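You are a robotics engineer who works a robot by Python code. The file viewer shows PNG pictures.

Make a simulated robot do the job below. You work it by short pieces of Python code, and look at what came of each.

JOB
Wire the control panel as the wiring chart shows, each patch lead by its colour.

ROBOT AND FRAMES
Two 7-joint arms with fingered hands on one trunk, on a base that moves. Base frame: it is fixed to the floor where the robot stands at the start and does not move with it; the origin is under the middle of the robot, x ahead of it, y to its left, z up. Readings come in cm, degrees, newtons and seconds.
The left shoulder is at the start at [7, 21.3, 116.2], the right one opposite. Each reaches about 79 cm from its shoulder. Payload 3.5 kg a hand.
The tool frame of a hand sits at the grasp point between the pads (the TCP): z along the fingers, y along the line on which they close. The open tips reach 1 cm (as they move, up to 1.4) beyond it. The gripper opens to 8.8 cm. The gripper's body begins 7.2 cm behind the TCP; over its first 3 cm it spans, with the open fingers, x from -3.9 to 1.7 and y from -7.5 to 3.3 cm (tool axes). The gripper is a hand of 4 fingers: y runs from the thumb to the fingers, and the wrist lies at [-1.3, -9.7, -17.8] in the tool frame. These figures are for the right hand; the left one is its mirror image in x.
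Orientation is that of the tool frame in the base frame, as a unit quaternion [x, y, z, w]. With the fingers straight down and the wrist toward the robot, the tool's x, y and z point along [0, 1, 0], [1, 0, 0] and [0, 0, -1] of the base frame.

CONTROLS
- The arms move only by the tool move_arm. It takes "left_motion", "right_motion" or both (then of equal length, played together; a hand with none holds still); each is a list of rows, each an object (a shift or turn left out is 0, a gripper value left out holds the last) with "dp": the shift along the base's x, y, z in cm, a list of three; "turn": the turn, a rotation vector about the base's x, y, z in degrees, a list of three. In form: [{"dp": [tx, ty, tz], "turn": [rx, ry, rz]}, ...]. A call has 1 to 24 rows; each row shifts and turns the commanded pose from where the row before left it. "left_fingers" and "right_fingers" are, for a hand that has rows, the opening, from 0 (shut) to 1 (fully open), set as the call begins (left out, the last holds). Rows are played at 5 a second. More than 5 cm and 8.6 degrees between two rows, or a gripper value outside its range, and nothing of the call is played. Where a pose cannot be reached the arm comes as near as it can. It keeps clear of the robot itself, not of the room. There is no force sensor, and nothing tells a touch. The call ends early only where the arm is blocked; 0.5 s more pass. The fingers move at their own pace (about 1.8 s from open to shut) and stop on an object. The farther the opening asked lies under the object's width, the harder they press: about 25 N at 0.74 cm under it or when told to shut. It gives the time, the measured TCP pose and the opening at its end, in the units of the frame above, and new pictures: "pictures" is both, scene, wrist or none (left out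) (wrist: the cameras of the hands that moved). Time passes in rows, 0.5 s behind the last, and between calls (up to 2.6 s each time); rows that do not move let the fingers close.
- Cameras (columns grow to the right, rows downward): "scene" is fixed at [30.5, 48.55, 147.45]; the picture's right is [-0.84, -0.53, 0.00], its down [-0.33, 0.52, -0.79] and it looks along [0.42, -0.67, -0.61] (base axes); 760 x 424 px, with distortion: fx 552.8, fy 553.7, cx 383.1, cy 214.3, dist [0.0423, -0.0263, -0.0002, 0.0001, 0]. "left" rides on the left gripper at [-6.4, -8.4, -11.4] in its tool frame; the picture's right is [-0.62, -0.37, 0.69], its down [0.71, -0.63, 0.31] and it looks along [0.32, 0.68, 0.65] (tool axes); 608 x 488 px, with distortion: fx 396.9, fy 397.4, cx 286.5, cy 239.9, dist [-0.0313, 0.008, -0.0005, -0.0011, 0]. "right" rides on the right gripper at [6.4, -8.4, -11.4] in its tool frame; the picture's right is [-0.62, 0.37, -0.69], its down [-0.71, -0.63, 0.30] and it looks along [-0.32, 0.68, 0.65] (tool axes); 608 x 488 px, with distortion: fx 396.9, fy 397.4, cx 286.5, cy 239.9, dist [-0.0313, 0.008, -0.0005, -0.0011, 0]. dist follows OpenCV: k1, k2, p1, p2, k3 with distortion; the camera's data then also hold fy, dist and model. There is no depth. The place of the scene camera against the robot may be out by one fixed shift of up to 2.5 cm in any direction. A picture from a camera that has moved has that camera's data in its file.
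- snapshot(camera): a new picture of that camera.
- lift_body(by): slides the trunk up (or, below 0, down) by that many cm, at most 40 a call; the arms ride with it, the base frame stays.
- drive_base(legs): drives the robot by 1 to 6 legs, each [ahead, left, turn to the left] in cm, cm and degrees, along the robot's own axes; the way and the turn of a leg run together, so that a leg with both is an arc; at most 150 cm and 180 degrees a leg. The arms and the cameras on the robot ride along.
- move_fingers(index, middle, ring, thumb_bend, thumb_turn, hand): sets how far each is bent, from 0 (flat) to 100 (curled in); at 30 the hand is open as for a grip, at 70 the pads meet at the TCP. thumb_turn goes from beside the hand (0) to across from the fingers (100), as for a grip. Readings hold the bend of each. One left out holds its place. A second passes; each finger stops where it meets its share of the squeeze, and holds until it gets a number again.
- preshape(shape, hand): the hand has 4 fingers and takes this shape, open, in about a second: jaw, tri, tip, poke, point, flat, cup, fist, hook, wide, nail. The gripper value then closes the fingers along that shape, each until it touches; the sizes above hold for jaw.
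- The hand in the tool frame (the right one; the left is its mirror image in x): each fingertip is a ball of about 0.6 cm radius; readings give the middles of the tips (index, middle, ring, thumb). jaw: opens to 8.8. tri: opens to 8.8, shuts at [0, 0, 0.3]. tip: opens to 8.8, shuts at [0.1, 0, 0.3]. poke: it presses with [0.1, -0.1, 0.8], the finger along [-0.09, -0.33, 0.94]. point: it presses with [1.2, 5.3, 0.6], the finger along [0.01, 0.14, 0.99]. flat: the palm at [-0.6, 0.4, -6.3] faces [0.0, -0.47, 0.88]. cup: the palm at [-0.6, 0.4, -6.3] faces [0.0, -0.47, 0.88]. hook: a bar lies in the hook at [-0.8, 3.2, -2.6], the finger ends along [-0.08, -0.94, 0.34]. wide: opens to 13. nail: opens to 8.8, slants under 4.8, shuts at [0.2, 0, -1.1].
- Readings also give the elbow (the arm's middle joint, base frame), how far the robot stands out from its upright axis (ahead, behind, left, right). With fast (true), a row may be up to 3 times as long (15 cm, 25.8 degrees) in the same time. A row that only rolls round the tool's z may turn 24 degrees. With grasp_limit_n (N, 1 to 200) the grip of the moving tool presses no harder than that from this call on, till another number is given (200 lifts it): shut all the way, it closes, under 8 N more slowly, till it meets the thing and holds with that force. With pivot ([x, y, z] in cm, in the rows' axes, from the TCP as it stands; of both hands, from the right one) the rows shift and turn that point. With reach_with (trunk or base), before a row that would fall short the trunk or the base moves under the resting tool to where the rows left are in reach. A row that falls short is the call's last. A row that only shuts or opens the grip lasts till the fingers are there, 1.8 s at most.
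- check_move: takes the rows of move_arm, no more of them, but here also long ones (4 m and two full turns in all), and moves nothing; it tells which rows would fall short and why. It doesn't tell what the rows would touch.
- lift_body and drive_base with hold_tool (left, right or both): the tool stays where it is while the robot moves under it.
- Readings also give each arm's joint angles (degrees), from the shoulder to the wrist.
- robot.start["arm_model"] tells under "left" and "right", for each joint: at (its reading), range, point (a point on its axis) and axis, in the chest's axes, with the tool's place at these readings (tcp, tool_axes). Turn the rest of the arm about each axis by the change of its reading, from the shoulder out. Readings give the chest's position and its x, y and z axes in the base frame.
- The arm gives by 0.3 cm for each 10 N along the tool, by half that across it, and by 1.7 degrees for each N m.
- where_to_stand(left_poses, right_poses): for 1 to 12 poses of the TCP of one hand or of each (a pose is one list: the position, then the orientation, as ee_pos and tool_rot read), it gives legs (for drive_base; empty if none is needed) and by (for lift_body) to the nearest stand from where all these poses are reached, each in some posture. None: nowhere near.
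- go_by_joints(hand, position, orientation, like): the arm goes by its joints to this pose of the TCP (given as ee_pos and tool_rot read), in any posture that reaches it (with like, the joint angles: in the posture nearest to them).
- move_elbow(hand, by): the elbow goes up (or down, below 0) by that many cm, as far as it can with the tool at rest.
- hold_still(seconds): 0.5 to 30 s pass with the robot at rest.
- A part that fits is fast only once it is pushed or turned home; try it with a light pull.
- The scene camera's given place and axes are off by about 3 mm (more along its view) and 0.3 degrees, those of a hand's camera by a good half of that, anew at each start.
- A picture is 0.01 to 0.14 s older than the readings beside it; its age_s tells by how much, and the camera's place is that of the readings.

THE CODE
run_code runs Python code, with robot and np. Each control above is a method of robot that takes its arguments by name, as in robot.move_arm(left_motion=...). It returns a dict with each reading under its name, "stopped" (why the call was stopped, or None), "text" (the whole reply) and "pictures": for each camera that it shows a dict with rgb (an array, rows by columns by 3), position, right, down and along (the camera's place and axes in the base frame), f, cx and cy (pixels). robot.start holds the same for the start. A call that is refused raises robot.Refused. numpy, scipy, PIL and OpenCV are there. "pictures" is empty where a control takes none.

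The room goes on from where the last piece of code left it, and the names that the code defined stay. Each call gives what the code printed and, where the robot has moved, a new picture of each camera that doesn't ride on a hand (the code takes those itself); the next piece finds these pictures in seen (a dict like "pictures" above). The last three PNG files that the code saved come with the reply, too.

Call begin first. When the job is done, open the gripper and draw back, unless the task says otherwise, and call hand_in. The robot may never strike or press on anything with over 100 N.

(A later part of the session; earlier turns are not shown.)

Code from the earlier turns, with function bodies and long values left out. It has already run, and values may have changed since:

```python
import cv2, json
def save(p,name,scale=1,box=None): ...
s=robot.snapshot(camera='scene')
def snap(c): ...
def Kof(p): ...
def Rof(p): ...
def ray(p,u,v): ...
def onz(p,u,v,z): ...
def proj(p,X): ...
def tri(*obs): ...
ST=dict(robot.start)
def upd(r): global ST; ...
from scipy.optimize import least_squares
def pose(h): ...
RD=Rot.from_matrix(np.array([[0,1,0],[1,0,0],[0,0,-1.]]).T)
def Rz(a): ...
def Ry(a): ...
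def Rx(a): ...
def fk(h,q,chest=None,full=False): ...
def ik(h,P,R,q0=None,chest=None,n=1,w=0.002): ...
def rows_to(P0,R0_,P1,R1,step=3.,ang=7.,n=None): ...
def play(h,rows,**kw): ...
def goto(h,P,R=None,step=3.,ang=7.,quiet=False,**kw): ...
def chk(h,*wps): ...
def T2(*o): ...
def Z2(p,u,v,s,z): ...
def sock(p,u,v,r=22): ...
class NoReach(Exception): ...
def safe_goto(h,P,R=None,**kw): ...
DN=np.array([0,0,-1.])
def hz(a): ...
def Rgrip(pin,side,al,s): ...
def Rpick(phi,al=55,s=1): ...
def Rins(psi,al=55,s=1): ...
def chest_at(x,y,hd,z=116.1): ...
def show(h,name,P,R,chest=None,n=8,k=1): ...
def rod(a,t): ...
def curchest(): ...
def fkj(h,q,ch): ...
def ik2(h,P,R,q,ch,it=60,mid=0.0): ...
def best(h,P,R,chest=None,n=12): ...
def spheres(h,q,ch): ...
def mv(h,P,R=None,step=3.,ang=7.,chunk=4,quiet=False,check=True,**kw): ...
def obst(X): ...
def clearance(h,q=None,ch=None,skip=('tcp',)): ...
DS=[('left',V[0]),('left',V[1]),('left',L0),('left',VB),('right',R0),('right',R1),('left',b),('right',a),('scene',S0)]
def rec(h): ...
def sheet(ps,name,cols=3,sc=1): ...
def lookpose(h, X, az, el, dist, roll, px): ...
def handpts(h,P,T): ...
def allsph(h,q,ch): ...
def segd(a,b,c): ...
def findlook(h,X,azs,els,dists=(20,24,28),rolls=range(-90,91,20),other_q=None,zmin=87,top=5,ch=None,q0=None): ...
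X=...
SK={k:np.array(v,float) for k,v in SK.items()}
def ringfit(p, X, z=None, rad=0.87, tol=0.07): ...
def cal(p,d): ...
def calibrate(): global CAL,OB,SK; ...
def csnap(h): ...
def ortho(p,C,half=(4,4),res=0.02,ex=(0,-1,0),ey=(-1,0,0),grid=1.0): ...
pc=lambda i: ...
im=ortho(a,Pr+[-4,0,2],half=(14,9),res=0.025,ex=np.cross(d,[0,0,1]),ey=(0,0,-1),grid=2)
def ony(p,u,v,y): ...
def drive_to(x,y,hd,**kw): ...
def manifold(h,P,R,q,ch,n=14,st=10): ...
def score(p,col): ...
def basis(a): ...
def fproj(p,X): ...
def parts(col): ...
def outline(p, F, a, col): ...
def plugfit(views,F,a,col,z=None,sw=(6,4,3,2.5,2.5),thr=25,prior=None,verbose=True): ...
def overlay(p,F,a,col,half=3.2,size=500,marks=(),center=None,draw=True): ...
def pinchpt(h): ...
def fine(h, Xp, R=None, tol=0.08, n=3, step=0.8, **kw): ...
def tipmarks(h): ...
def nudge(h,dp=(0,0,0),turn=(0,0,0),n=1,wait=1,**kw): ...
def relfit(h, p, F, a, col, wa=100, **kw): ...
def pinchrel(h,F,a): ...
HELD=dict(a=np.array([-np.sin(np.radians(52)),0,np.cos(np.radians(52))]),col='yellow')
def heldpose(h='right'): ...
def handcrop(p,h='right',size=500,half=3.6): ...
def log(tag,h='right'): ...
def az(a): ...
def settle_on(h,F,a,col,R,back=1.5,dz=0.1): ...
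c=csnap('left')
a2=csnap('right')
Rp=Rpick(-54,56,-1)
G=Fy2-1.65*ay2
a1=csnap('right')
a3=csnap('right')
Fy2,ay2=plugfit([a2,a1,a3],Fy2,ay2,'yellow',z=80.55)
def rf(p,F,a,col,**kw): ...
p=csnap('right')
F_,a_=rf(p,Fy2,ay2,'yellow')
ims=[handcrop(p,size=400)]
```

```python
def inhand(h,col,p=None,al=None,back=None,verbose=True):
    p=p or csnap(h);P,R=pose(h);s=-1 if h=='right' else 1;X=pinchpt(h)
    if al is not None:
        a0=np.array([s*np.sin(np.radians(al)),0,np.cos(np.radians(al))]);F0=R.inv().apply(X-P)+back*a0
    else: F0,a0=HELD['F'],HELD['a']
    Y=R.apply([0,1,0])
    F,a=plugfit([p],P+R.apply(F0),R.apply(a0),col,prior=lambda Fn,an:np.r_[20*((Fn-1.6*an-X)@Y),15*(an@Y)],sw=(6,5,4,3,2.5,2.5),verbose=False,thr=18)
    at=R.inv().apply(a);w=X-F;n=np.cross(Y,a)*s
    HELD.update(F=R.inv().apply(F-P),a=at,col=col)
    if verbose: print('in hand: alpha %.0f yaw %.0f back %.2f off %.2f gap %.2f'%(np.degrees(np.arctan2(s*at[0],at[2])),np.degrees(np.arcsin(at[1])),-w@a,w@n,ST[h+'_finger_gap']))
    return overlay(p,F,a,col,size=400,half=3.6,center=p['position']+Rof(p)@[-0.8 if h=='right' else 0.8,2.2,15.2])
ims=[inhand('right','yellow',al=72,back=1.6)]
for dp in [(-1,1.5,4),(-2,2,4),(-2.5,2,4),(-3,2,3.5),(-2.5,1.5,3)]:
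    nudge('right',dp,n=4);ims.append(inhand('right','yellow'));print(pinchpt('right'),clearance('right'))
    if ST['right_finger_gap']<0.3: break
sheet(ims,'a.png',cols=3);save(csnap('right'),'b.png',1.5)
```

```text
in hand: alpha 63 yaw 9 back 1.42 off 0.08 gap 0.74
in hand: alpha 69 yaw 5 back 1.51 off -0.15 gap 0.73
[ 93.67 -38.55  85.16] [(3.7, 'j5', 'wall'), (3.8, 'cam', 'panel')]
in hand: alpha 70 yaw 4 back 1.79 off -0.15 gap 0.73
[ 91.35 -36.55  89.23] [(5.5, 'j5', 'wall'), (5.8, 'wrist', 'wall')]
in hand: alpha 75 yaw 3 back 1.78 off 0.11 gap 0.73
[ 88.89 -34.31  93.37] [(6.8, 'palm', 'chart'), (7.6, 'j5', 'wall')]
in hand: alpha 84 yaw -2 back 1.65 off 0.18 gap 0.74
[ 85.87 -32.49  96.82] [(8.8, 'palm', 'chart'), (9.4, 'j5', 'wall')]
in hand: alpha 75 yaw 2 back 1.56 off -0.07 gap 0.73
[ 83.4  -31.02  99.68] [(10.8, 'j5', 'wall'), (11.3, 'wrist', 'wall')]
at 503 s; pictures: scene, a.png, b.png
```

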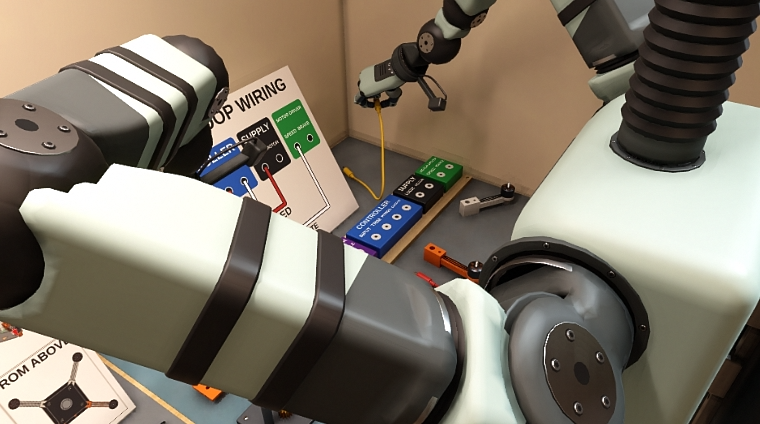

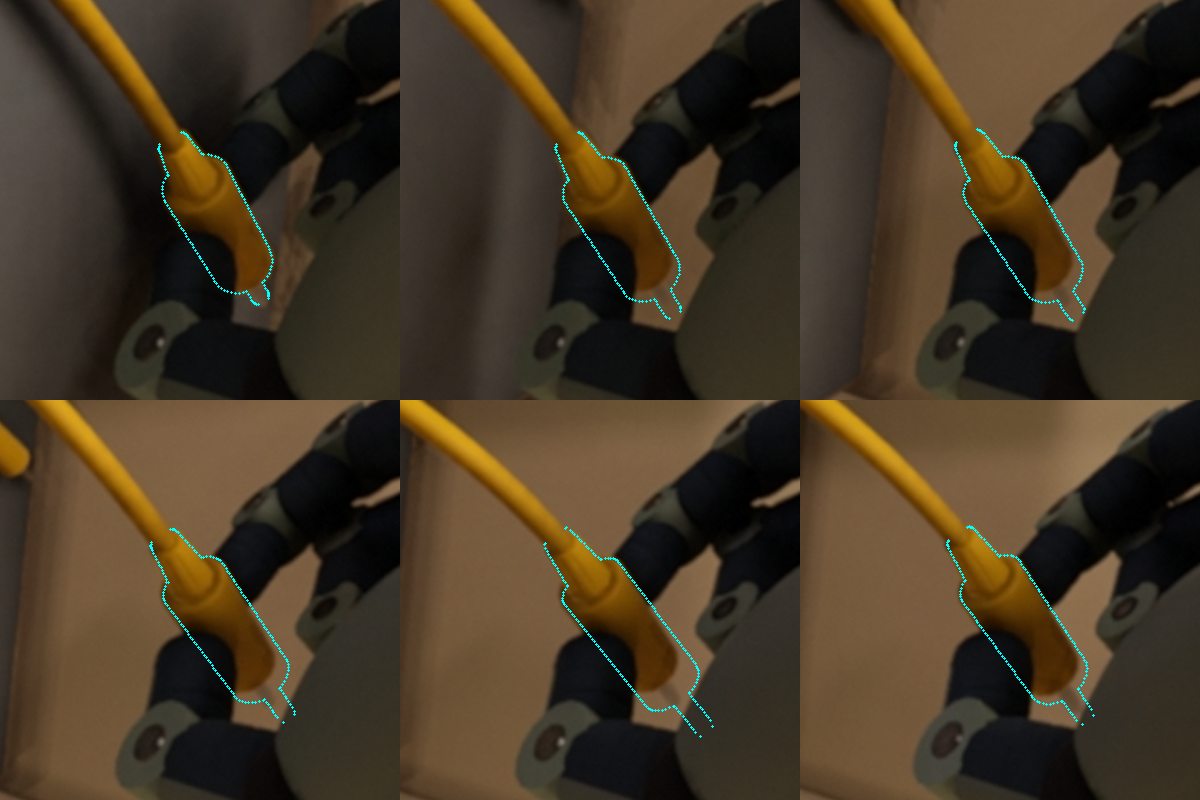

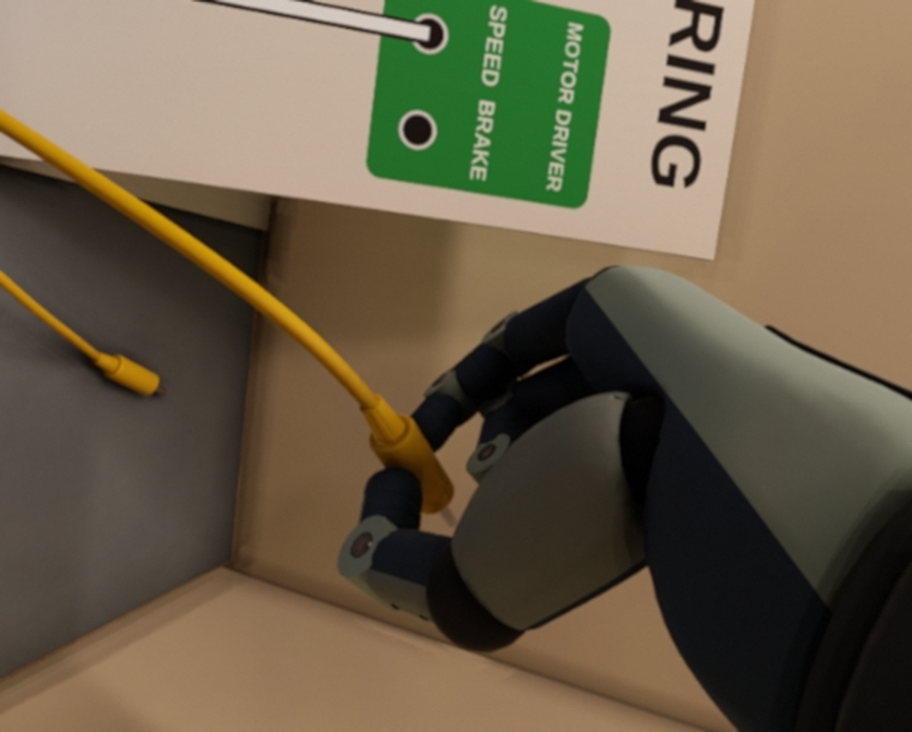

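```python
def score(p,col):
    im=np.asarray(p['rgb']).astype(float)
    if col=='yellow': return 250*np.clip((im[...,1]-im[...,2])/(im[...,1]+im[...,2]+12),0,0.75)*np.clip(im[...,0]/70,0,1)
    return {'red':im[...,0]-im[...,1],'white':im.min(2)}[col]
ims=[inhand('right','yellow',al=70,back=1.5)]
nudge('right',[0,2,2],n=3)
drive_to(22,9,0)
ims.append(inhand('right','yellow'))
P0,R0_=pose('right');print(P0)
Rm=Rz(40)*RD
mv('right',[76,-21,101],Rm,step=1.5,ang=5);ims.append(inhand('right','yellow'))
mv('left',[66,18,102],Rins(-50,45,1))
c=csnap('left')
sheet(ims,'a.png',cols=3);sheet([c,csnap('right')],'b.png',sc=1.3)
```

```text
in hand: alpha 68 yaw 8 back 1.47 off -0.02 gap 0.73
base [21.99, 8.84, -0.3] [(13.8, 'elbow', 'scenecam'), (16.3, 'upper', 'scenecam')] [(17.7, 'j5', 'wall'), (17.8, 'palm', 'chart')]
in hand: alpha 67 yaw 9 back 1.44 off 0.06 gap 0.73
[ 77.31 -24.79 101.03]
right [ 76.01 -21.09 101.15] err [ 0.01 -0.09  0.15] 0.2 q [143.  17. -20.  95. -36. -23. -46.] elb [ 48. -22. 137.] gap 0.72 [(11.1, 'j5', 'wall'), (13.1, 'wrist', 'wall')]
in hand: alpha 70 yaw 10 back 1.45 off -0.00 gap 0.72
Traceback (most recent call last):
  File "code60", line 13, in <module>
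    mv('left',[66,18,102],Rins(-50,45,1))
    ~~^^^^^^^^^^^^^^^^^^^^^^^^^^^^^^^^^^^
  File "code13", line 25, in mv
    if not t.startswith('every row is in reach'): raise NoReach(t)
                                                  ^^^^^^^^^^^^^^^^
NoReach: left hand would fall short: row 7, 8 (row 7: joint 4 at its end (1 is at the shoulder); short by 0.3 cm and 2.0 degrees; the last pose is in reach with the trunk moved by 10.0 cm; with reach_with the robot looks for a place from which the rows are in reach)
left fingertips at the last pose, as now bent (base frame): [[66.9, 19.8, 102.8], [63.5, 20.5, 104.3], [62.4, 21.5, 103.8], [64.1, 17.6, 102.9]]
at 509 s; pictures: scene
```

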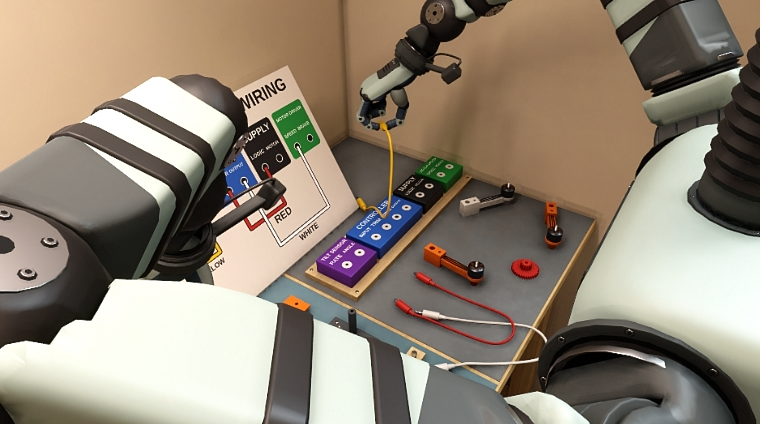

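```python
def scrop(box=(300,40,560,340),sc=2):
    s=np.asarray(snap('scene')['rgb'])[box[1]:box[3],box[0]:box[2]]; return cv2.resize(s,None,fx=sc,fy=sc,interpolation=cv2.INTER_CUBIC)
ss=[scrop()]
for dz in (5,5,4):
    mv('right',pose('right')[0]+[0,-0.5,dz],step=1.2);upd(robot.hold_still(seconds=1));ss.append(scrop());inhand('right','yellow')
sheet(ss,'a.png',cols=4,sc=0.9)
```

```text
right [ 75.96 -21.51 106.11] err [-0.05  0.08 -0.04] 0.2 q [149.  17. -21.  93. -36. -30. -43.] elb [ 46. -22. 139.] gap 0.74 [(10.7, 'j5', 'wall'), (12.6, 'wrist', 'wall')]
in hand: alpha 73 yaw 14 back 1.60 off 0.15 gap 0.74
right [ 75.97 -21.97 111.07] err [-0.02  0.04 -0.02] 0.0 q [154.  17. -21.  89. -37. -38. -39.] elb [ 44. -22. 140.] gap 0.71 [(10.4, 'j5', 'wall'), (12.2, 'wrist', 'wall')]
in hand: alpha 77 yaw 9 back 1.45 off -0.13 gap 0.71
right [ 76.02 -22.6  114.98] err [ 0.08 -0.11 -0.1 ] 0.0 q [156.  18. -20.  84. -38. -45. -35.] elb [ 42. -23. 140.] gap 0.72 [(9.7, 'j5', 'wall'), (11.6, 'wrist', 'wall')]
in hand: alpha 80 yaw 10 back 1.48 off 0.06 gap 0.72
at 519 s; pictures: scene, a.png
```

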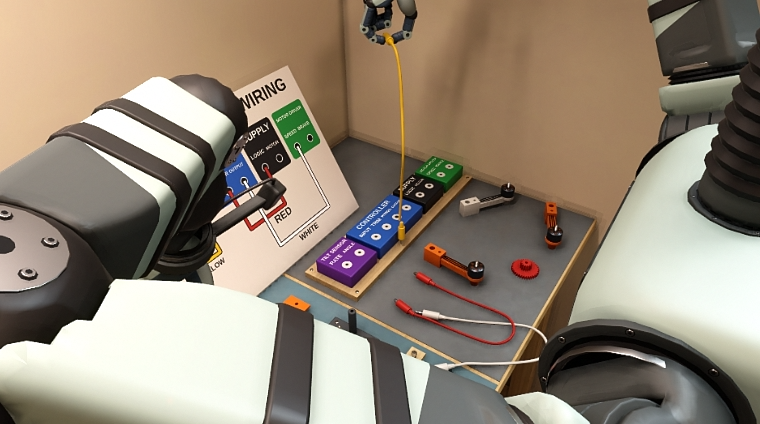

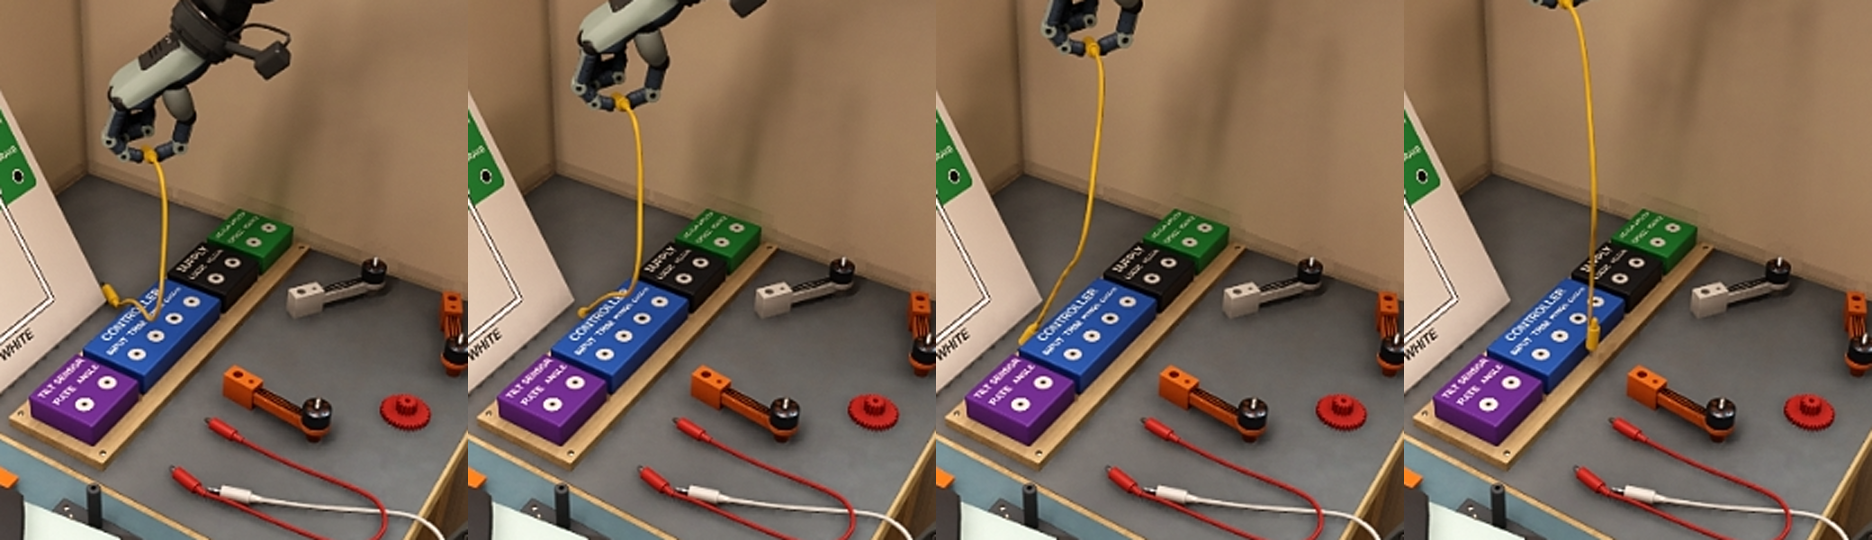

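```python
def y1guess():
    s=csnap('scene');S=score(s,'yellow');S[:,:360]=0;S[:,520:]=0
    return s
mv('right',pose('right')[0]+[0,0,6],step=1.2)
mv('right',[69,-27,120.5],Rz(70)*RD,step=0.8,ang=3,chunk=8)
upd(robot.hold_still(seconds=4))
s=csnap('scene');X=pinchpt('right');print(X)
im=np.asarray(s['rgb']).copy()
for z in range(80,100,2):
    cv2.circle(im,tuple(int(round(v)) for v in fproj(s,np.array([64.,-25,z]))[0]),1,(0,255,255),-1)
sheet([cv2.resize(im[100:340,340:580],None,fx=3,fy=3,interpolation=cv2.INTER_CUBIC),inhand('right','yellow')],'a.png')
```

```text
right [ 75.92 -22.64 121.14] err [-0.11 -0.05  0.17] 0.0 q [159.  20. -16.  76. -38. -55. -29.] elb [ 41. -23. 141.] gap 0.71 [(9.6, 'j5', 'wall'), (11.7, 'wrist', 'wall')]
Traceback (most recent call last):
  File "code62", line 6, in <module>
    mv('right',[69,-27,120.5],Rz(70)*RD,step=0.8,ang=3,chunk=8)
    ~~^^^^^^^^^^^^^^^^^^^^^^^^^^^^^^^^^^^^^^^^^^^^^^^^^^^^^^^^^
  File "code13", line 31, in mv
    if c[0][0]<2.0 and c[0][0]<c0-0.2 and c[0][1] not in('cam','palm'): raise NoReach('clearance '+str(c))
                                                                        ^^^^^^^^^^^^^^^^^^^^^^^^^^^^^^^^^^
NoReach: clearance [(1.8, 'j5', 'wall'), (4.8, 'wrist', 'wall')]
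at 528 s; pictures: scene
```

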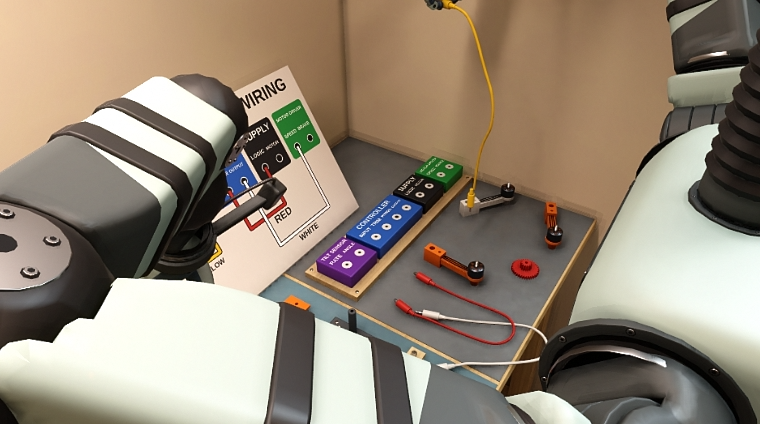

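```python
print(ST['stands out'],pose('right')[0])
mv('right',[69,-25,120.5],Rz(45)*RD,step=0.8,ang=3,chunk=4)
res=findlook('left',[63,-24,85],[-60,-80,-100],[25,40],dists=(32,38),top=3,zmin=89)
_,inf,P,R,ql=res[0]
mv('left',P+[0,3,3],R);mv('left',P,R)
upd(robot.hold_still(seconds=3))
c=csnap('left');s=csnap('scene')
sheet([c,s],'a.png',sc=1.3)
```

```text
[53.0, 26.5, 43.2, 54.1] [ 69.11 -26.94 120.32]
right [ 68.99 -25.04 120.57] err [-0.01 -0.04  0.07] 0.1 q [169.  20. -27.  88. -44. -55. -37.] elb [ 37. -24. 142.] gap 0.71 [(6.6, 'j5', 'wall'), (8.5, 'wrist', 'wall')]
45 {'az': -60, 'el': 40, 'dist': 32, 'roll': 10, 'px': (330, 110), 'm': 30} [55. -7. 91.] [101.   7.  70. 112.  32.  13. -14.]
46 {'az': -60, 'el': 40, 'dist': 32, 'roll': 30, 'px': (330, 110), 'm': 25} [58. -6. 92.] [107.   2.  70. 108.  37.  10. -28.]
46 {'az': -80, 'el': 40, 'dist': 32, 'roll': -30, 'px': (450, 170), 'm': 38} [61. -6. 91.] [ 95.  16.  67. 106.  21.   9.  -7.]
left [55.01 -3.79 94.16] err [-0.41  0.11 -0.18] 0.1 q [105.  14.  72. 120.  35.  12. -12.] elb [ 58.  34. 123.] gap 2.34 [(16.9, 'palm', 'panel'), (17.2, 'palm', 'table')]
left [55.57 -6.84 91.36] err [0.15 0.06 0.02] 0.1 q [100.   8.  71. 112.  34.  14. -15.] elb [ 59.  31. 121.] gap 2.34 [(14.0, 'palm', 'panel'), (14.5, 'palm', 'table')]
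at 545 s; pictures: scene, a.png
```

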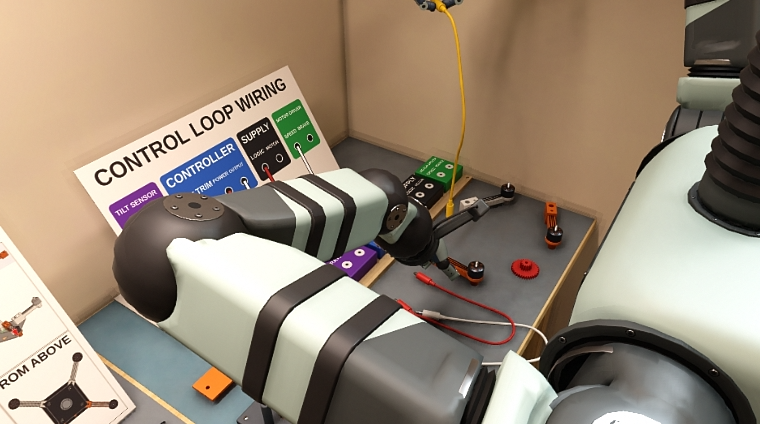

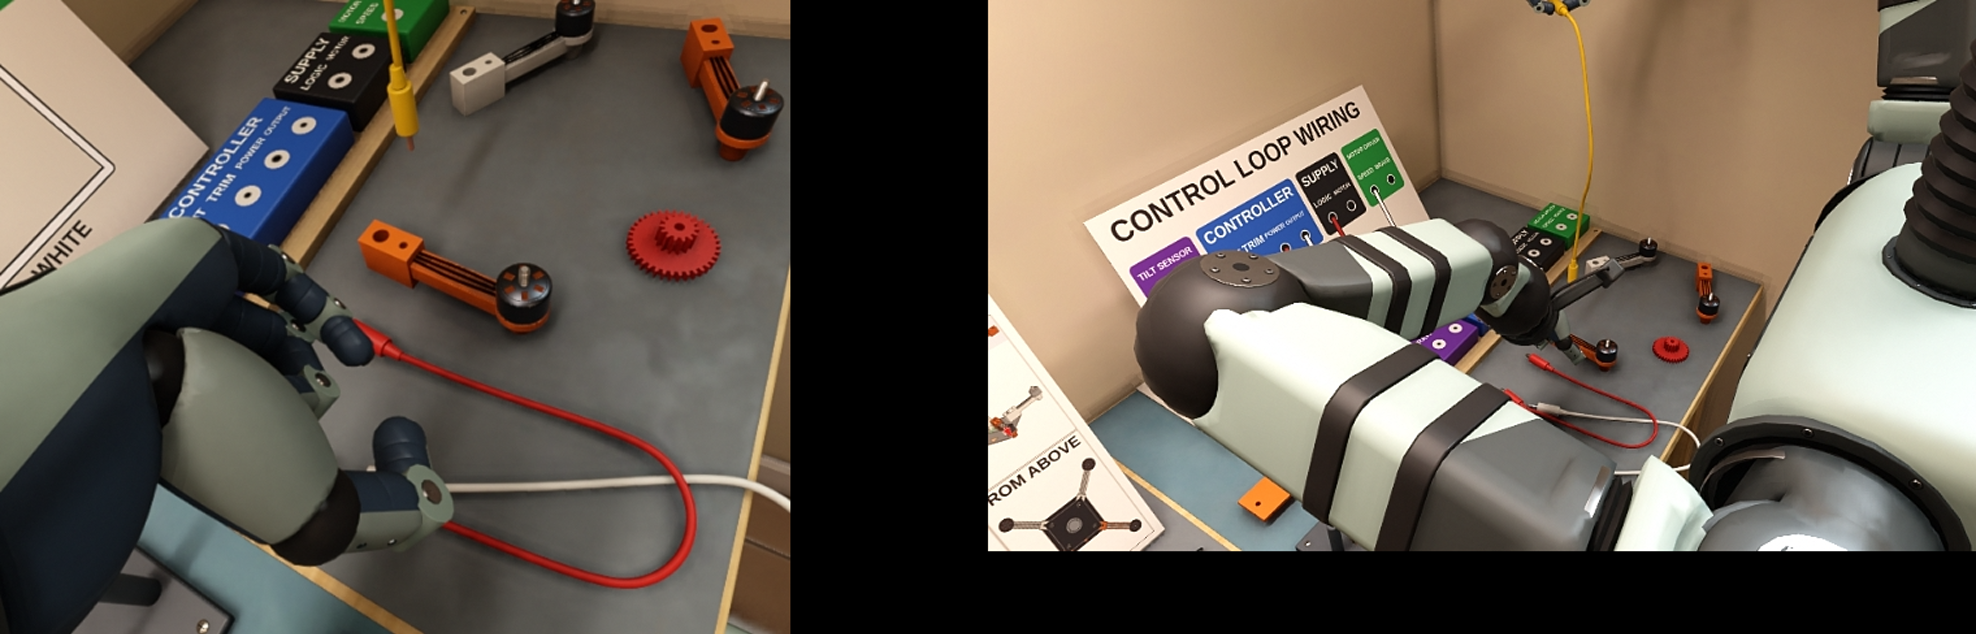

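```python
_cl=clearance
def clearance(h,q=None,ch=None,skip=('tcp',)):
    out=_cl(h,q,ch,skip)
    if h=='right' and q is None and ch is None and abs(ST['robot x, y, heading'][2])<1.5:
        out=sorted(out+[(round(ST['robot x, y, heading'][1]-ST['stands out'][3]+46.1,1),'body','wall')])[:2]
    return out
X,e=T2((c,402,112,1.3),(s,585,272,1.3));print(X,e,pinchpt('right'))
d=np.array([63,-27.5,0])-X;d[2]=0;print(d)
P=pose('right')[0]+d
```

```text
[ 62.59 -21.31  89.53] [0.21 0.21] [ 68.6  -25.09 121.76]
[ 0.41 -6.19  0.  ]
at 545 s; pictures: none, as the robot has not moved
```

```python
mv('right',pose('right')[0]+[3,5,2],step=0.5,chunk=12)
upd(robot.preshape(shape='tri',hand='left'));play('left',[{}]*6,fingers=0.36)
X1=X+[3,5,2]
Rt=Rins(-50,32,1)
show('left','grab',X1,Rt);show('left','ins',SK['input']+[0,0,2],Rt)
mv('left',X1-7*hz(-50)+[0,0,1.0],Rt)
upd(robot.hold_still(seconds=5))
c=csnap('left');s=csnap('scene');print(ST['left_fingertips'])
sheet([c,s],'a.png',sc=1.3)
```

```text
right [ 71.87 -20.04 122.57] err [-0.02  0.02 -0.04] 0.2 q [166.  17. -18.  84. -42. -55. -29.] elb [ 38. -22. 143.] gap 0.71 [(10.4, 'body', 'wall'), (10.9, 'j5', 'wall')]
   grab none
   ins none
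Traceback (most recent call last):
  File "code65", line 7, in <module>
    mv('left',X1-7*hz(-50)+[0,0,1.0],Rt)
    ~~^^^^^^^^^^^^^^^^^^^^^^^^^^^^^^^^^^
  File "code13", line 25, in mv
    if not t.startswith('every row is in reach'): raise NoReach(t)
                                                  ^^^^^^^^^^^^^^^^
NoReach: left hand would fall short: row 6, 7, 8 (row 6: the arm would meet the robot's body; short by 0.4 cm and 5.0 degrees; another posture of the arm reaches the last pose; with reach_with the robot looks for a place from which the rows are in reach)
left fingertips at the last pose, as now bent (base frame): [[63.4, -10.0, 92.8], [62.7, -9.2, 92.0], [58.0, -8.0, 95.5], [59.6, -12.4, 92.4]]
at 552 s; pictures: scene
```

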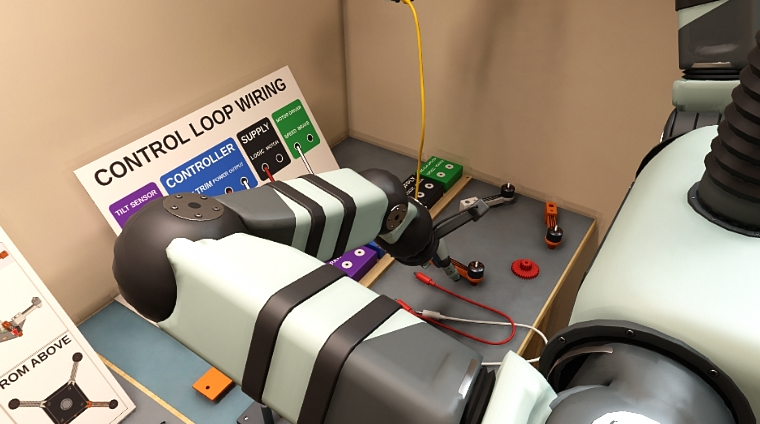

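```python
for psi in (-70,-90,-110):
    Rt=Rins(psi,32,1);print(psi)
    show('left','grab',X1,Rt);show('left','input',SK['input']+[0,0,2],Rt);show('left','angle',SK['angle']+[0,0,2],Rt)
    print(robot.check_move(left_motion=rows_to(*pose('left'),X1,Rt,n=4)+rows_to(X1,Rt,SK['input']+[0,0,2],Rt,n=4))['text'][:150])
```

```text
-70
   grab margin 4 [ 50. -19. 113.  81.  39.  90. -37.] elbow [ 50.  18. 100.] wrist [ 53. -10. 106.]
   input margin 6 [ 69. -17.  94.  62.  48.  60. -10.] elbow [ 55.  18. 107.] wrist [ 61.  -8. 100.]
   angle margin 16 [ 66.  -7.  98.  75.  52.  65. -10.] elbow [ 56.  24. 105.] wrist [ 61.  -3. 100.]
left hand would fall short: row 4, 5 (row 4: the arm would meet the robot's body; short by 0.9 cm and 4.0 degrees; another posture of the arm reaches 
-90
   grab margin 6 [ 94. -17.  77.  84.  54.  37.  15.] elbow [ 57.  19. 118.] wrist [ 56.  -6. 106.]
   input margin 12 [ 81. -11.  77.  68.  38.  34. -12.] elbow [ 57.  21. 111.] wrist [ 64.  -4. 100.]
   angle margin 21 [85. -2. 73. 81. 36. 35. -8.] elbow [ 58.  26. 113.] wrist [ 64.   1. 100.]
every row is in reach
left fingertips at the last pose, as now bent (base frame): [[75.5, -15.1, 86.2], [75.5, -14.0, 85.3], [72.7, -10.2, 88.8], [71.
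-110
   grab margin 15 [ 93.  -8.  75.  85.  36.  24. -13.] elbow [ 58.  23. 117.] wrist [ 60.  -3. 106.]
   input margin 15 [ 84.  -8.  72.  65.  26.  13. -29.] elbow [ 58.  23. 112.] wrist [ 68.  -1. 100.]
   angle margin 25 [ 86.   2.  70.  77.  24.  15. -29.] elbow [ 59.  28. 113.] wrist [ 68.   4. 100.]
every row is in reach
left fingertips at the last pose, as now bent (base frame): [[75.1, -15.9, 86.2], [75.5, -14.8, 85.3], [74.2, -10.2, 88.8], [71.
at 552 s; pictures: scene
```

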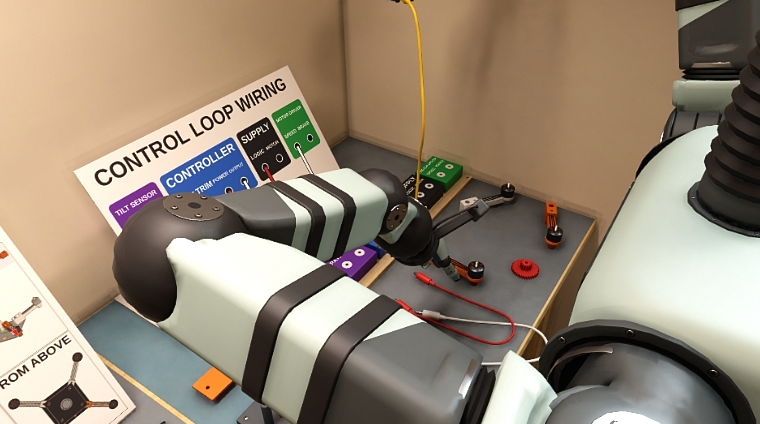

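```python
Rt=Rins(-100,32,1)
mv('left',X1-7*hz(-100)+[0,0,0.5],Rt)
upd(robot.hold_still(seconds=5))
c=csnap('left');s=csnap('scene');print(ST['left_fingertips'])
sheet([c,s],'a.png',sc=1.3)
```

```text
left [66.89 -9.36 92.14] err [0.09 0.06 0.11] 0.3 q [ 98.   1.  72. 100.  40.  32.   2.] elb [ 59.  28. 120.] gap 3.07 [(11.2, 'palm', 'panel'), (15.0, 'palm', 'table')]
[[-0.72, 2.2, 0.26], [0.67, 2.22, 0.41], [2.05, -0.62, -4.52], [0.02, -2.23, 0.31]]
at 559 s; pictures: scene, a.png
```

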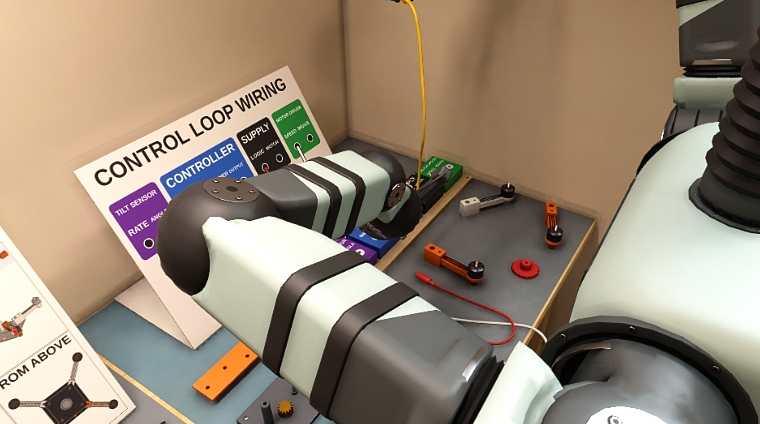

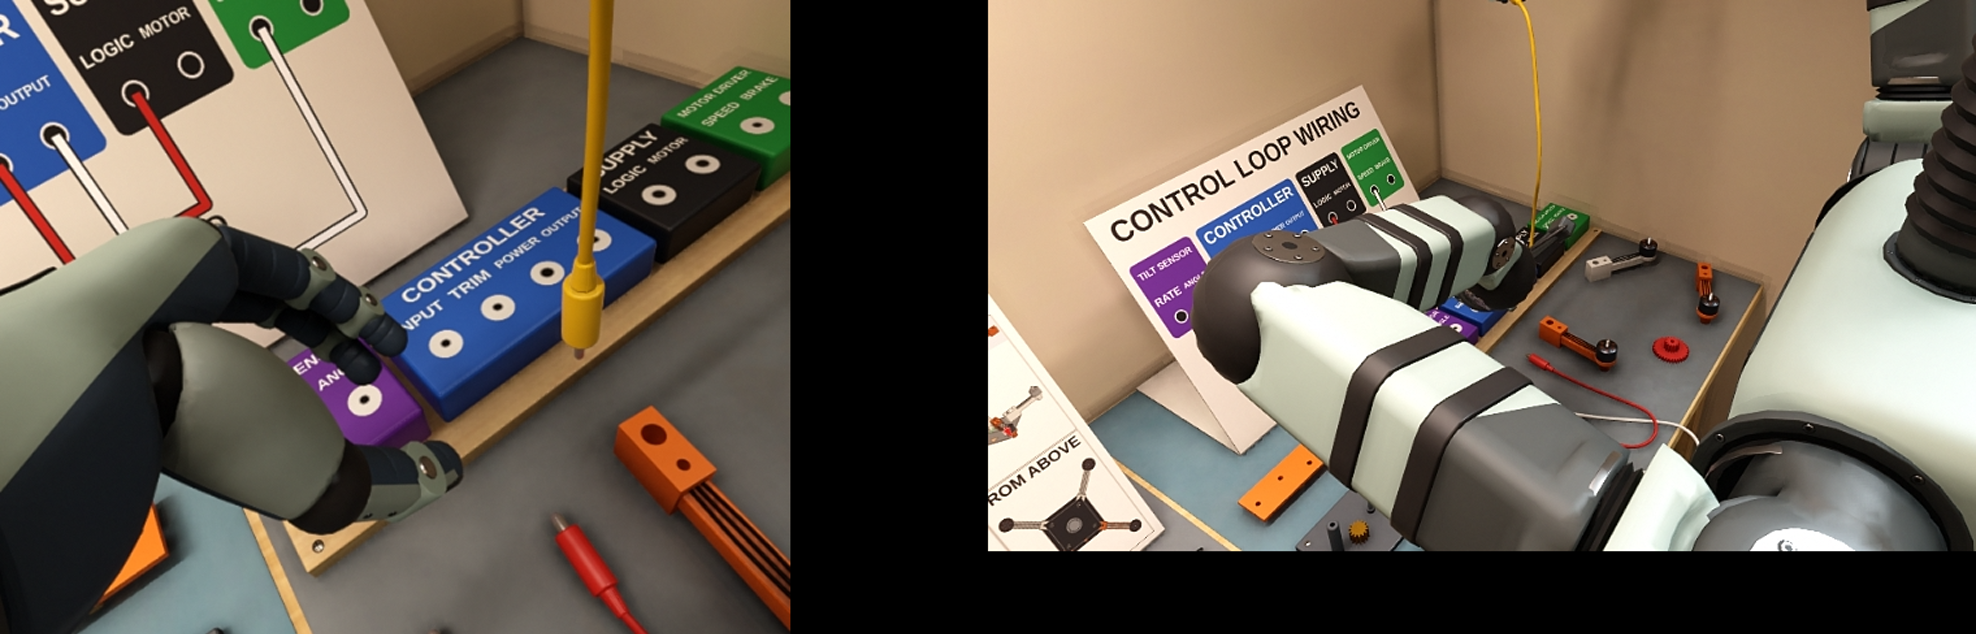

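```python
def register(p,skip=(),verbose=True,extra=()):
    q=p
    for it in range(2):
        ob=[]
        for k,Xs in SK.items():
            if k in skip: continue
            f=ringfit(q,Xs)
            if f: ob.append((Xs,fproj(q,f[0])[0],k))
        ob+=list(extra)
        if len(ob)<1:
            if verbose: print('no sockets seen')
            return p
        Xs=np.array([o[0] for o in ob]);uv=np.array([o[1] for o in ob])
        s_=least_squares(lambda d:np.r_[(fproj(cal(p,d),Xs)-uv).ravel()/0.2,d[:3]/0.15,d[3:]/0.15],np.zeros(6),loss='soft_l1')
        q=cal(p,s_.x)
    if verbose: print('reg',len(ob),s_.x,'rms %.2f'%(0.2*np.sqrt(np.mean(s_.fun[:-6]**2))))
    q['raw']=p
    return q
def rsnap(h,**kw): return register(csnap(h),**kw)
vs=[register(c)]
for k in range(3):
    upd(robot.hold_still(seconds=0.5));p=rsnap('left',verbose=False)
    F,a=plugfit([p],X1+[0,0,-1.3],DN,'yellow',sw=(20,12,8,5,3,2.5),prior=lambda Fn,an:5*(an-DN))
P0=pose('left')[0]
mv('left',P0+[5,0,-1],Rins(-115,32,1));upd(robot.hold_still(seconds=1));vs.append(rsnap('left'))
mv('left',P0+[-3,-1,0],Rins(-90,32,1));upd(robot.hold_still(seconds=1));vs.append(rsnap('left'))
F,a=plugfit(vs,F,a,'yellow',sw=(25,15,10,8,5,3,2.5))
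sheet([overlay(p,F,a,'yellow') for p in vs],'a.png')
```

```text
reg 7 [-0.12  0.02  0.08  0.05  0.09  0.34] rms 0.14
F [ 66.43 -16.28  89.31] a [-0. -0. -1.] az -102.3 n [106] med 0.16 bias [0.08]
F [ 66.5  -16.36  89.06] a [-0.03  0.03 -1.  ] az 133.4 n [107] med 0.22 bias [0.21]
F [ 66.1  -16.94  89.35] a [-0. -0. -1.] az -139.5 n [109] med 0.29 bias [0.06]
left [72.01 -9.33 91.4 ] err [0.12 0.01 0.28] 0.5 q [ 97.   3.  66.  84.  24.  10. -22.] elb [ 58.  29. 119.] gap 3.07 [(10.2, 'palm', 'panel'), (13.9, 'palm', 'chart')]
reg 9 [-0.14  0.01  0.01  0.05  0.09  0.28] rms 0.13
left [ 63.58 -10.57  91.82] err [-0.31 -0.23 -0.3 ] 0.4 q [ 97.  -8.  76. 102.  58.  42.  25.] elb [ 58.  23. 119.] gap 3.07 [(12.3, 'palm', 'panel'), (14.8, 'palm', 'table')]
reg 5 [-0.01 -0.08  0.07  0.04  0.02  0.18] rms 0.09
F [ 66.06 -16.36  89.58] a [-0.01 -0.   -1.  ] az -179.0 n [6, 119, 104] med 0.30 bias [ 0.89 -0.26 -0.78]
at 569 s; pictures: scene, a.png
```

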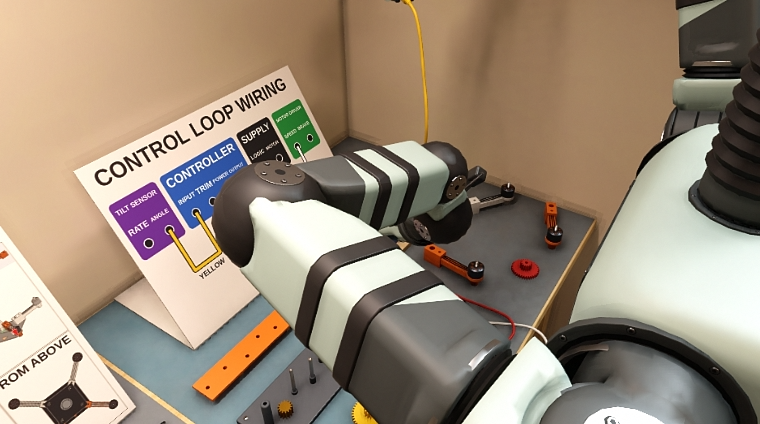

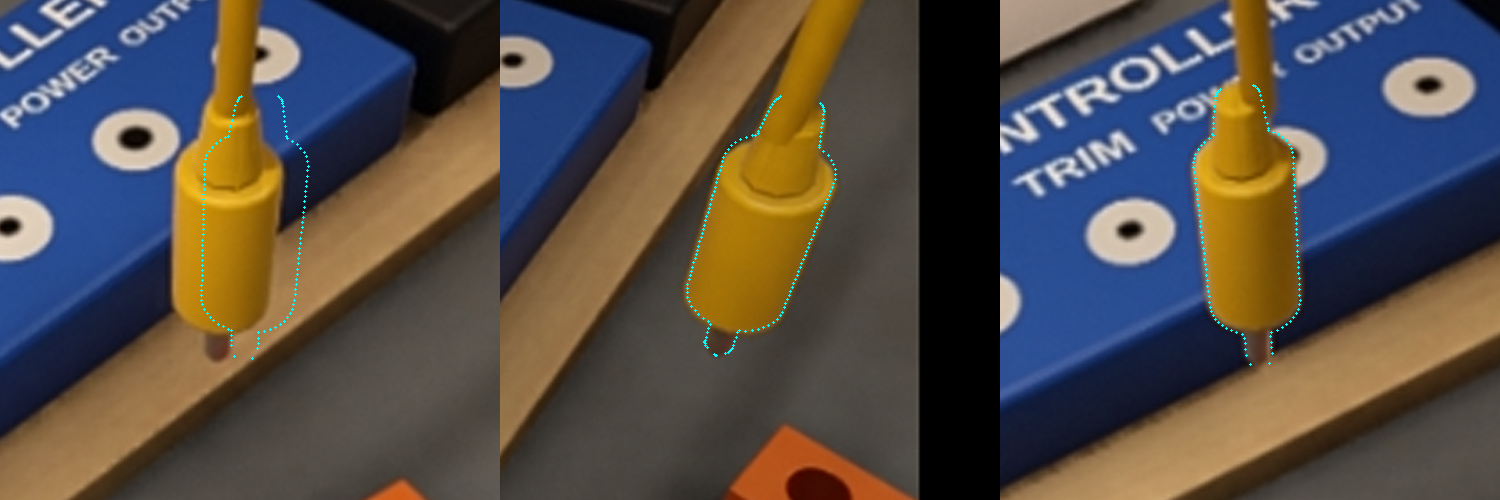

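```python
def pinchpt(h):
    P,R=pose(h); f=np.array(ST[h+'_fingertips'])
    m=(f[0]+f[1])/4+f[3]/2 if ST[h+'_shape']=='tri' else (f[0]+f[3])/2
    return P+R.apply(m)
def pinchloc(h):
    P,R=pose(h); return R.inv().apply(pinchpt(h)-P)
def fine(h,Xp,R=None,tol=0.08,n=3,step=0.8,**kw):
    for k in range(n):
        P0,R0_=pose(h); Rt=R if R is not None else R0_; Pt=np.array(Xp)-Rt.apply(pinchloc(h))
        if np.linalg.norm(Pt-P0)<tol and np.degrees((Rt*R0_.inv()).magnitude())<0.6: break
        play(h,rows_to(P0,R0_,Pt,Rt,step,4)+[{}],**kw)
        print('  pinch',pinchpt(h),'err',pinchpt(h)-Xp,'%.1f'%np.degrees((pose(h)[1]*Rt.inv()).magnitude()),'gap',ST[h+'_finger_gap'],clearance(h)[0])
DS+= [('left',snap('left'))]
G=np.array([66.2,-16.5,90.9]);Rt=Rins(-100,32,1)
fine('left',G-3*hz(-100),Rt,n=1,step=1.5)
Fs=[]
for k in range(6):
    upd(robot.hold_still(seconds=0.5));p=csnap('left')
    F,a=plugfit([p],G-[0,0,1.55],DN,'yellow',sw=(20,12,8,5,3,2.5),prior=lambda Fn,an:np.r_[30*(an-DN),10*(Fn[2]-89.35)],verbose=False);Fs.append(F)
Fs=np.array(Fs);print(Fs.mean(0),Fs.std(0),pinchpt('left'))
d=Fs.mean(0)+[0,0,1.55]-pinchpt('left');nudge('left',d,n=4)
ims=[]
for k in range(3):
    upd(robot.hold_still(seconds=0.5));p=csnap('left')
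    F,a=plugfit([p],Fs.mean(0),DN,'yellow',sw=(20,12,8,5,3,2.5),prior=lambda Fn,an:np.r_[30*(an-DN),10*(Fn[2]-89.35)],verbose=False)
    print(F+[0,0,1.55]-pinchpt('left'));ims.append(overlay(p,F,a,'yellow',marks=[pinchpt('left')]))
sheet(ims,'a.png')
```

```text
pinch [ 67.01 -13.39  91.03] err [0.29 0.16 0.13] 0.3 gap 3.07 (10.5, 'palm', 'panel')
[ 66.33 -16.17  89.33] [0. 0. 0.] [ 67.02 -13.41  91.03]
[ 0.25 -0.2  -0.06]
[ 0.24 -0.2  -0.07]
[ 0.25 -0.2  -0.07]
at 578 s; pictures: scene, a.png
```

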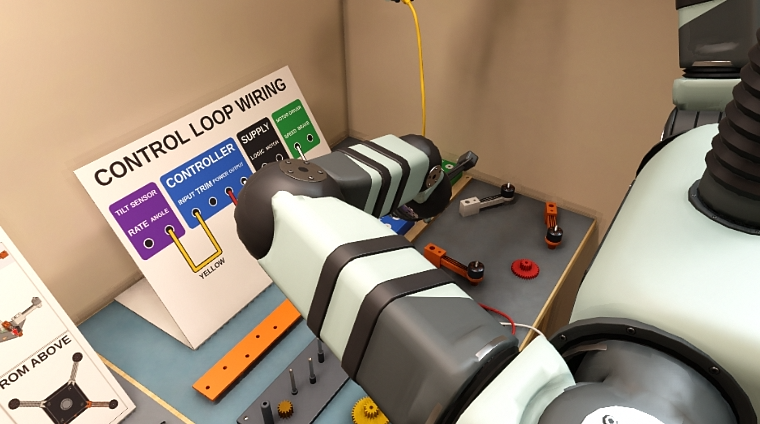

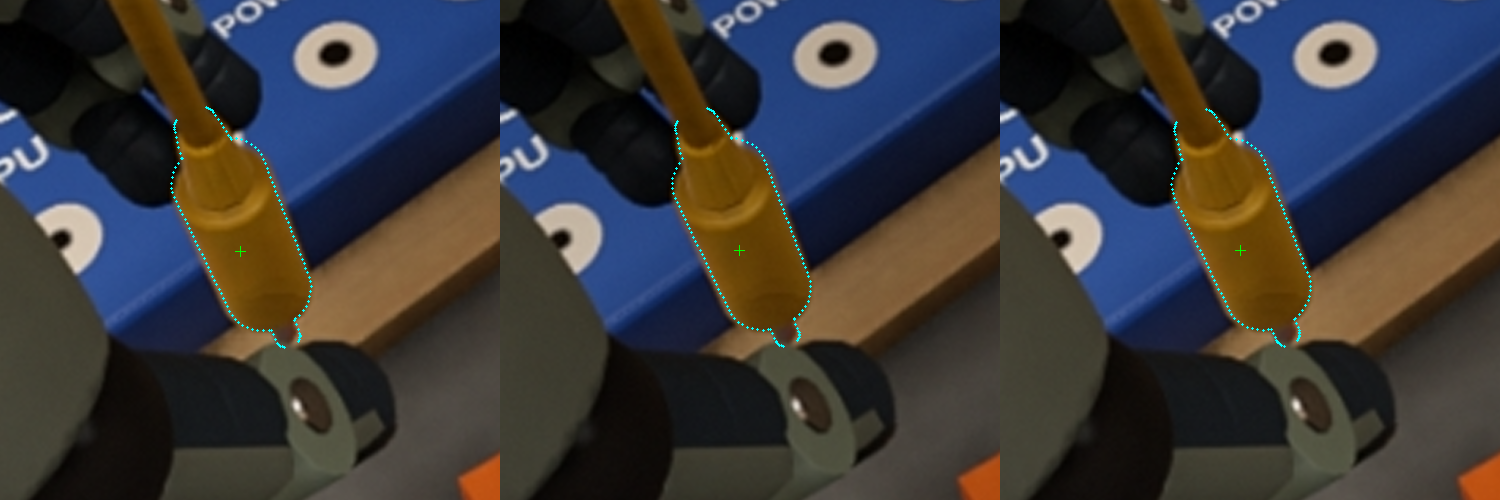

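```python
nudge('left',[0.1,-0.1,0])
ims=[]
def log(tag,h='right'):
    f=ST[h+'_fingertips']
    print(tag,ST['time_s'],ST[h+'_finger_gap'],f[0],f[1],f[3],ST[h+'_bend'])
    ims.append(handcrop(csnap(h),h,size=400))
play('left',[{}],fingers=0.0,grasp_limit_n=5);upd(robot.hold_still(seconds=2));log('shut','left')
upd(robot.hold_still(seconds=3));log('3s','left')
nudge('right',[0,-1,-3],n=3);log('slack','left')
nudge('right',[0,-3,-4],n=4);log('slack','left')
sheet(ims,'a.png',cols=4)
```

```text
shut 581.7 0.33 [-0.67, 0.81, 0.41] [0.84, 0.67, 0.37] [0.07, -1.11, 0.14] [67.0, 70.0, 100.0, 66.0, 100.0]
3s 584.7 0.33 [-0.67, 0.81, 0.41] [0.84, 0.67, 0.37] [0.07, -1.11, 0.14] [67.0, 70.0, 100.0, 66.0, 100.0]
slack 585.7 0.36 [-0.78, 0.71, 0.31] [0.71, 0.62, 0.34] [0.08, -1.07, 0.26] [69.0, 69.0, 100.0, 66.0, 100.0]
slack 587.3 0.37 [-0.73, 0.77, 0.38] [0.76, 0.63, 0.34] [-0.03, -1.11, 0.31] [67.0, 70.0, 100.0, 66.0, 100.0]
at 587 s; pictures: scene, a.png
```

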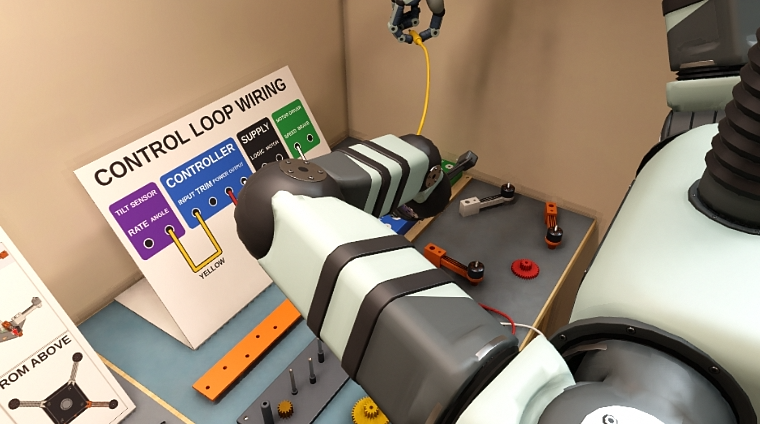

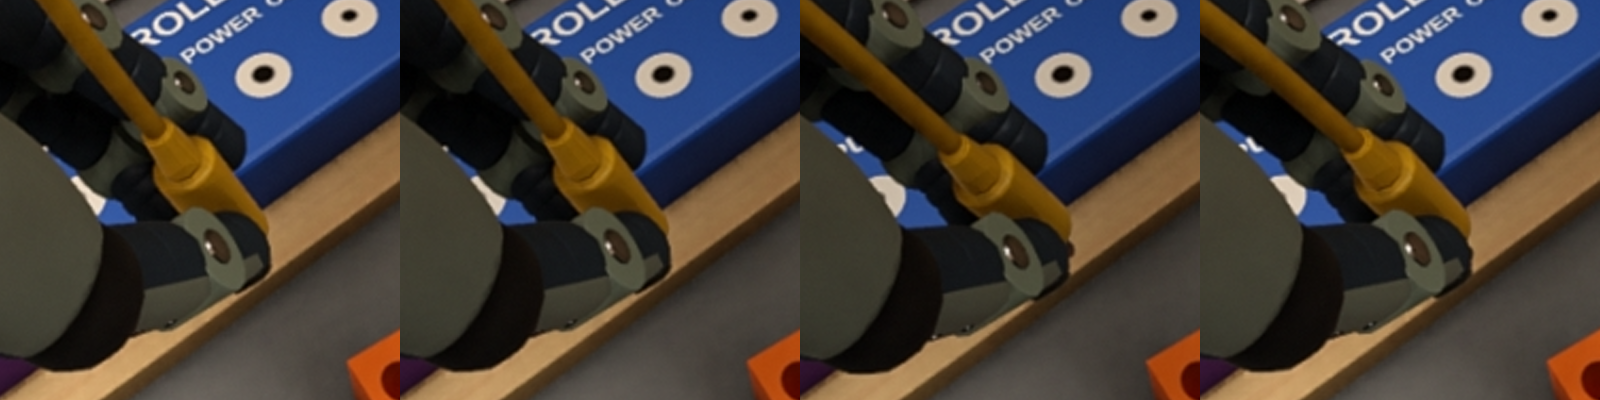

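```python
Rt=Rins(-100,22,1)
ql=best('left',SK['input']+[0,0,3.5],Rt)[0][1]
res=findlook('right',SK['input']+[0,0,1],[30,50,70,90,110],[20,30,40],dists=(20,24,28),rolls=range(-130,131,20),top=0,zmin=88,other_q=ql)
Rn=pose('right')[1]
res2=sorted(res,key=lambda r:r[0]+0.2*np.degrees((r[3]*Rn.inv()).magnitude()))
for azz in (30,50,70,90,110):
    for r in [r for r in res2 if r[1]['az']==azz][:2]: print(round(r[0]),r[1],r[2].round(0),r[4].round(0),'rot %.0f'%np.degrees((r[3]*Rn.inv()).magnitude()),clearance('right',r[4]))
```

```text
23 {'az': 30, 'el': 40, 'dist': 20, 'roll': -50, 'px': (130, 170), 'm': 36} [ 73. -23.  89.] [129.  32. -19. 108. -42.  10. -66.] rot 21 [(8.1, 'j5', 'wall'), (9.1, 'palm', 'panel')]
23 {'az': 30, 'el': 40, 'dist': 20, 'roll': -70, 'px': (130, 170), 'm': 34} [ 74. -22.  91.] [131.  26. -20. 110. -43.  12. -83.] rot 22 [(9.9, 'j5', 'wall'), (10.9, 'palm', 'panel')]
22 {'az': 50, 'el': 40, 'dist': 20, 'roll': -50, 'px': (130, 170), 'm': 40} [ 76. -22.  89.] [122.  36. -11.  89. -44. -15. -72.] rot 15 [(5.1, 'j5', 'wall'), (6.8, 'fore', 'wall')]
23 {'az': 50, 'el': 40, 'dist': 20, 'roll': -70, 'px': (130, 170), 'm': 37} [ 76. -21.  91.] [125.  32. -14.  93. -47. -12. -90.] rot 29 [(6.8, 'j5', 'wall'), (8.6, 'fore', 'wall')]
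24 {'az': 70, 'el': 40, 'dist': 20, 'roll': -50, 'px': (130, 170), 'm': 37} [ 78. -21.  89.] [108.  38.   5.  64. -47. -41. -74.] rot 28 [(4.1, 'j5', 'wall'), (6.3, 'fore', 'wall')]
26 {'az': 70, 'el': 40, 'dist': 20, 'roll': -30, 'px': (110, 280), 'm': 37} [ 77. -19.  90.] [ 91.  47.  33.  54. -47. -57. -58.] rot 34 [(2.8, 'j5', 'wall'), (4.4, 'fore', 'wall')]
33 {'az': 90, 'el': 40, 'dist': 24, 'roll': -70, 'px': (250, 110), 'm': 35} [ 80. -24.  90.] [104.  29.   2.  46. -49. -59. -93.] rot 60 [(6.0, 'j5', 'wall'), (7.9, 'palm', 'chart')]
32 {'az': 90, 'el': 40, 'dist': 24, 'roll': -90, 'px': (250, 110), 'm': 29} [ 81. -22.  92.] [ 113.   25.  -11.   61.  -55.  -43. -111.] rot 76 [(6.5, 'j5', 'wall'), (9.9, 'fore', 'wall')]
37 {'az': 110, 'el': 40, 'dist': 24, 'roll': -90, 'px': (250, 110), 'm': 32} [ 83. -19.  92.] [  97.   28.   18.   34.  -49.  -75. -121.] rot 95 [(7.9, 'palm', 'chart'), (8.6, 'cuff', 'chart')]
47 {'az': 110, 'el': 40, 'dist': 24, 'roll': -70, 'px': (250, 110), 'm': 19} [ 83. -21.  90.] [  91.   23.   28.   21.  -16.  -88. -130.] rot 79 [(5.4, 'palm', 'chart'), (5.9, 'cuff', 'chart')]
at 587 s; pictures: none, as the robot has not moved
```

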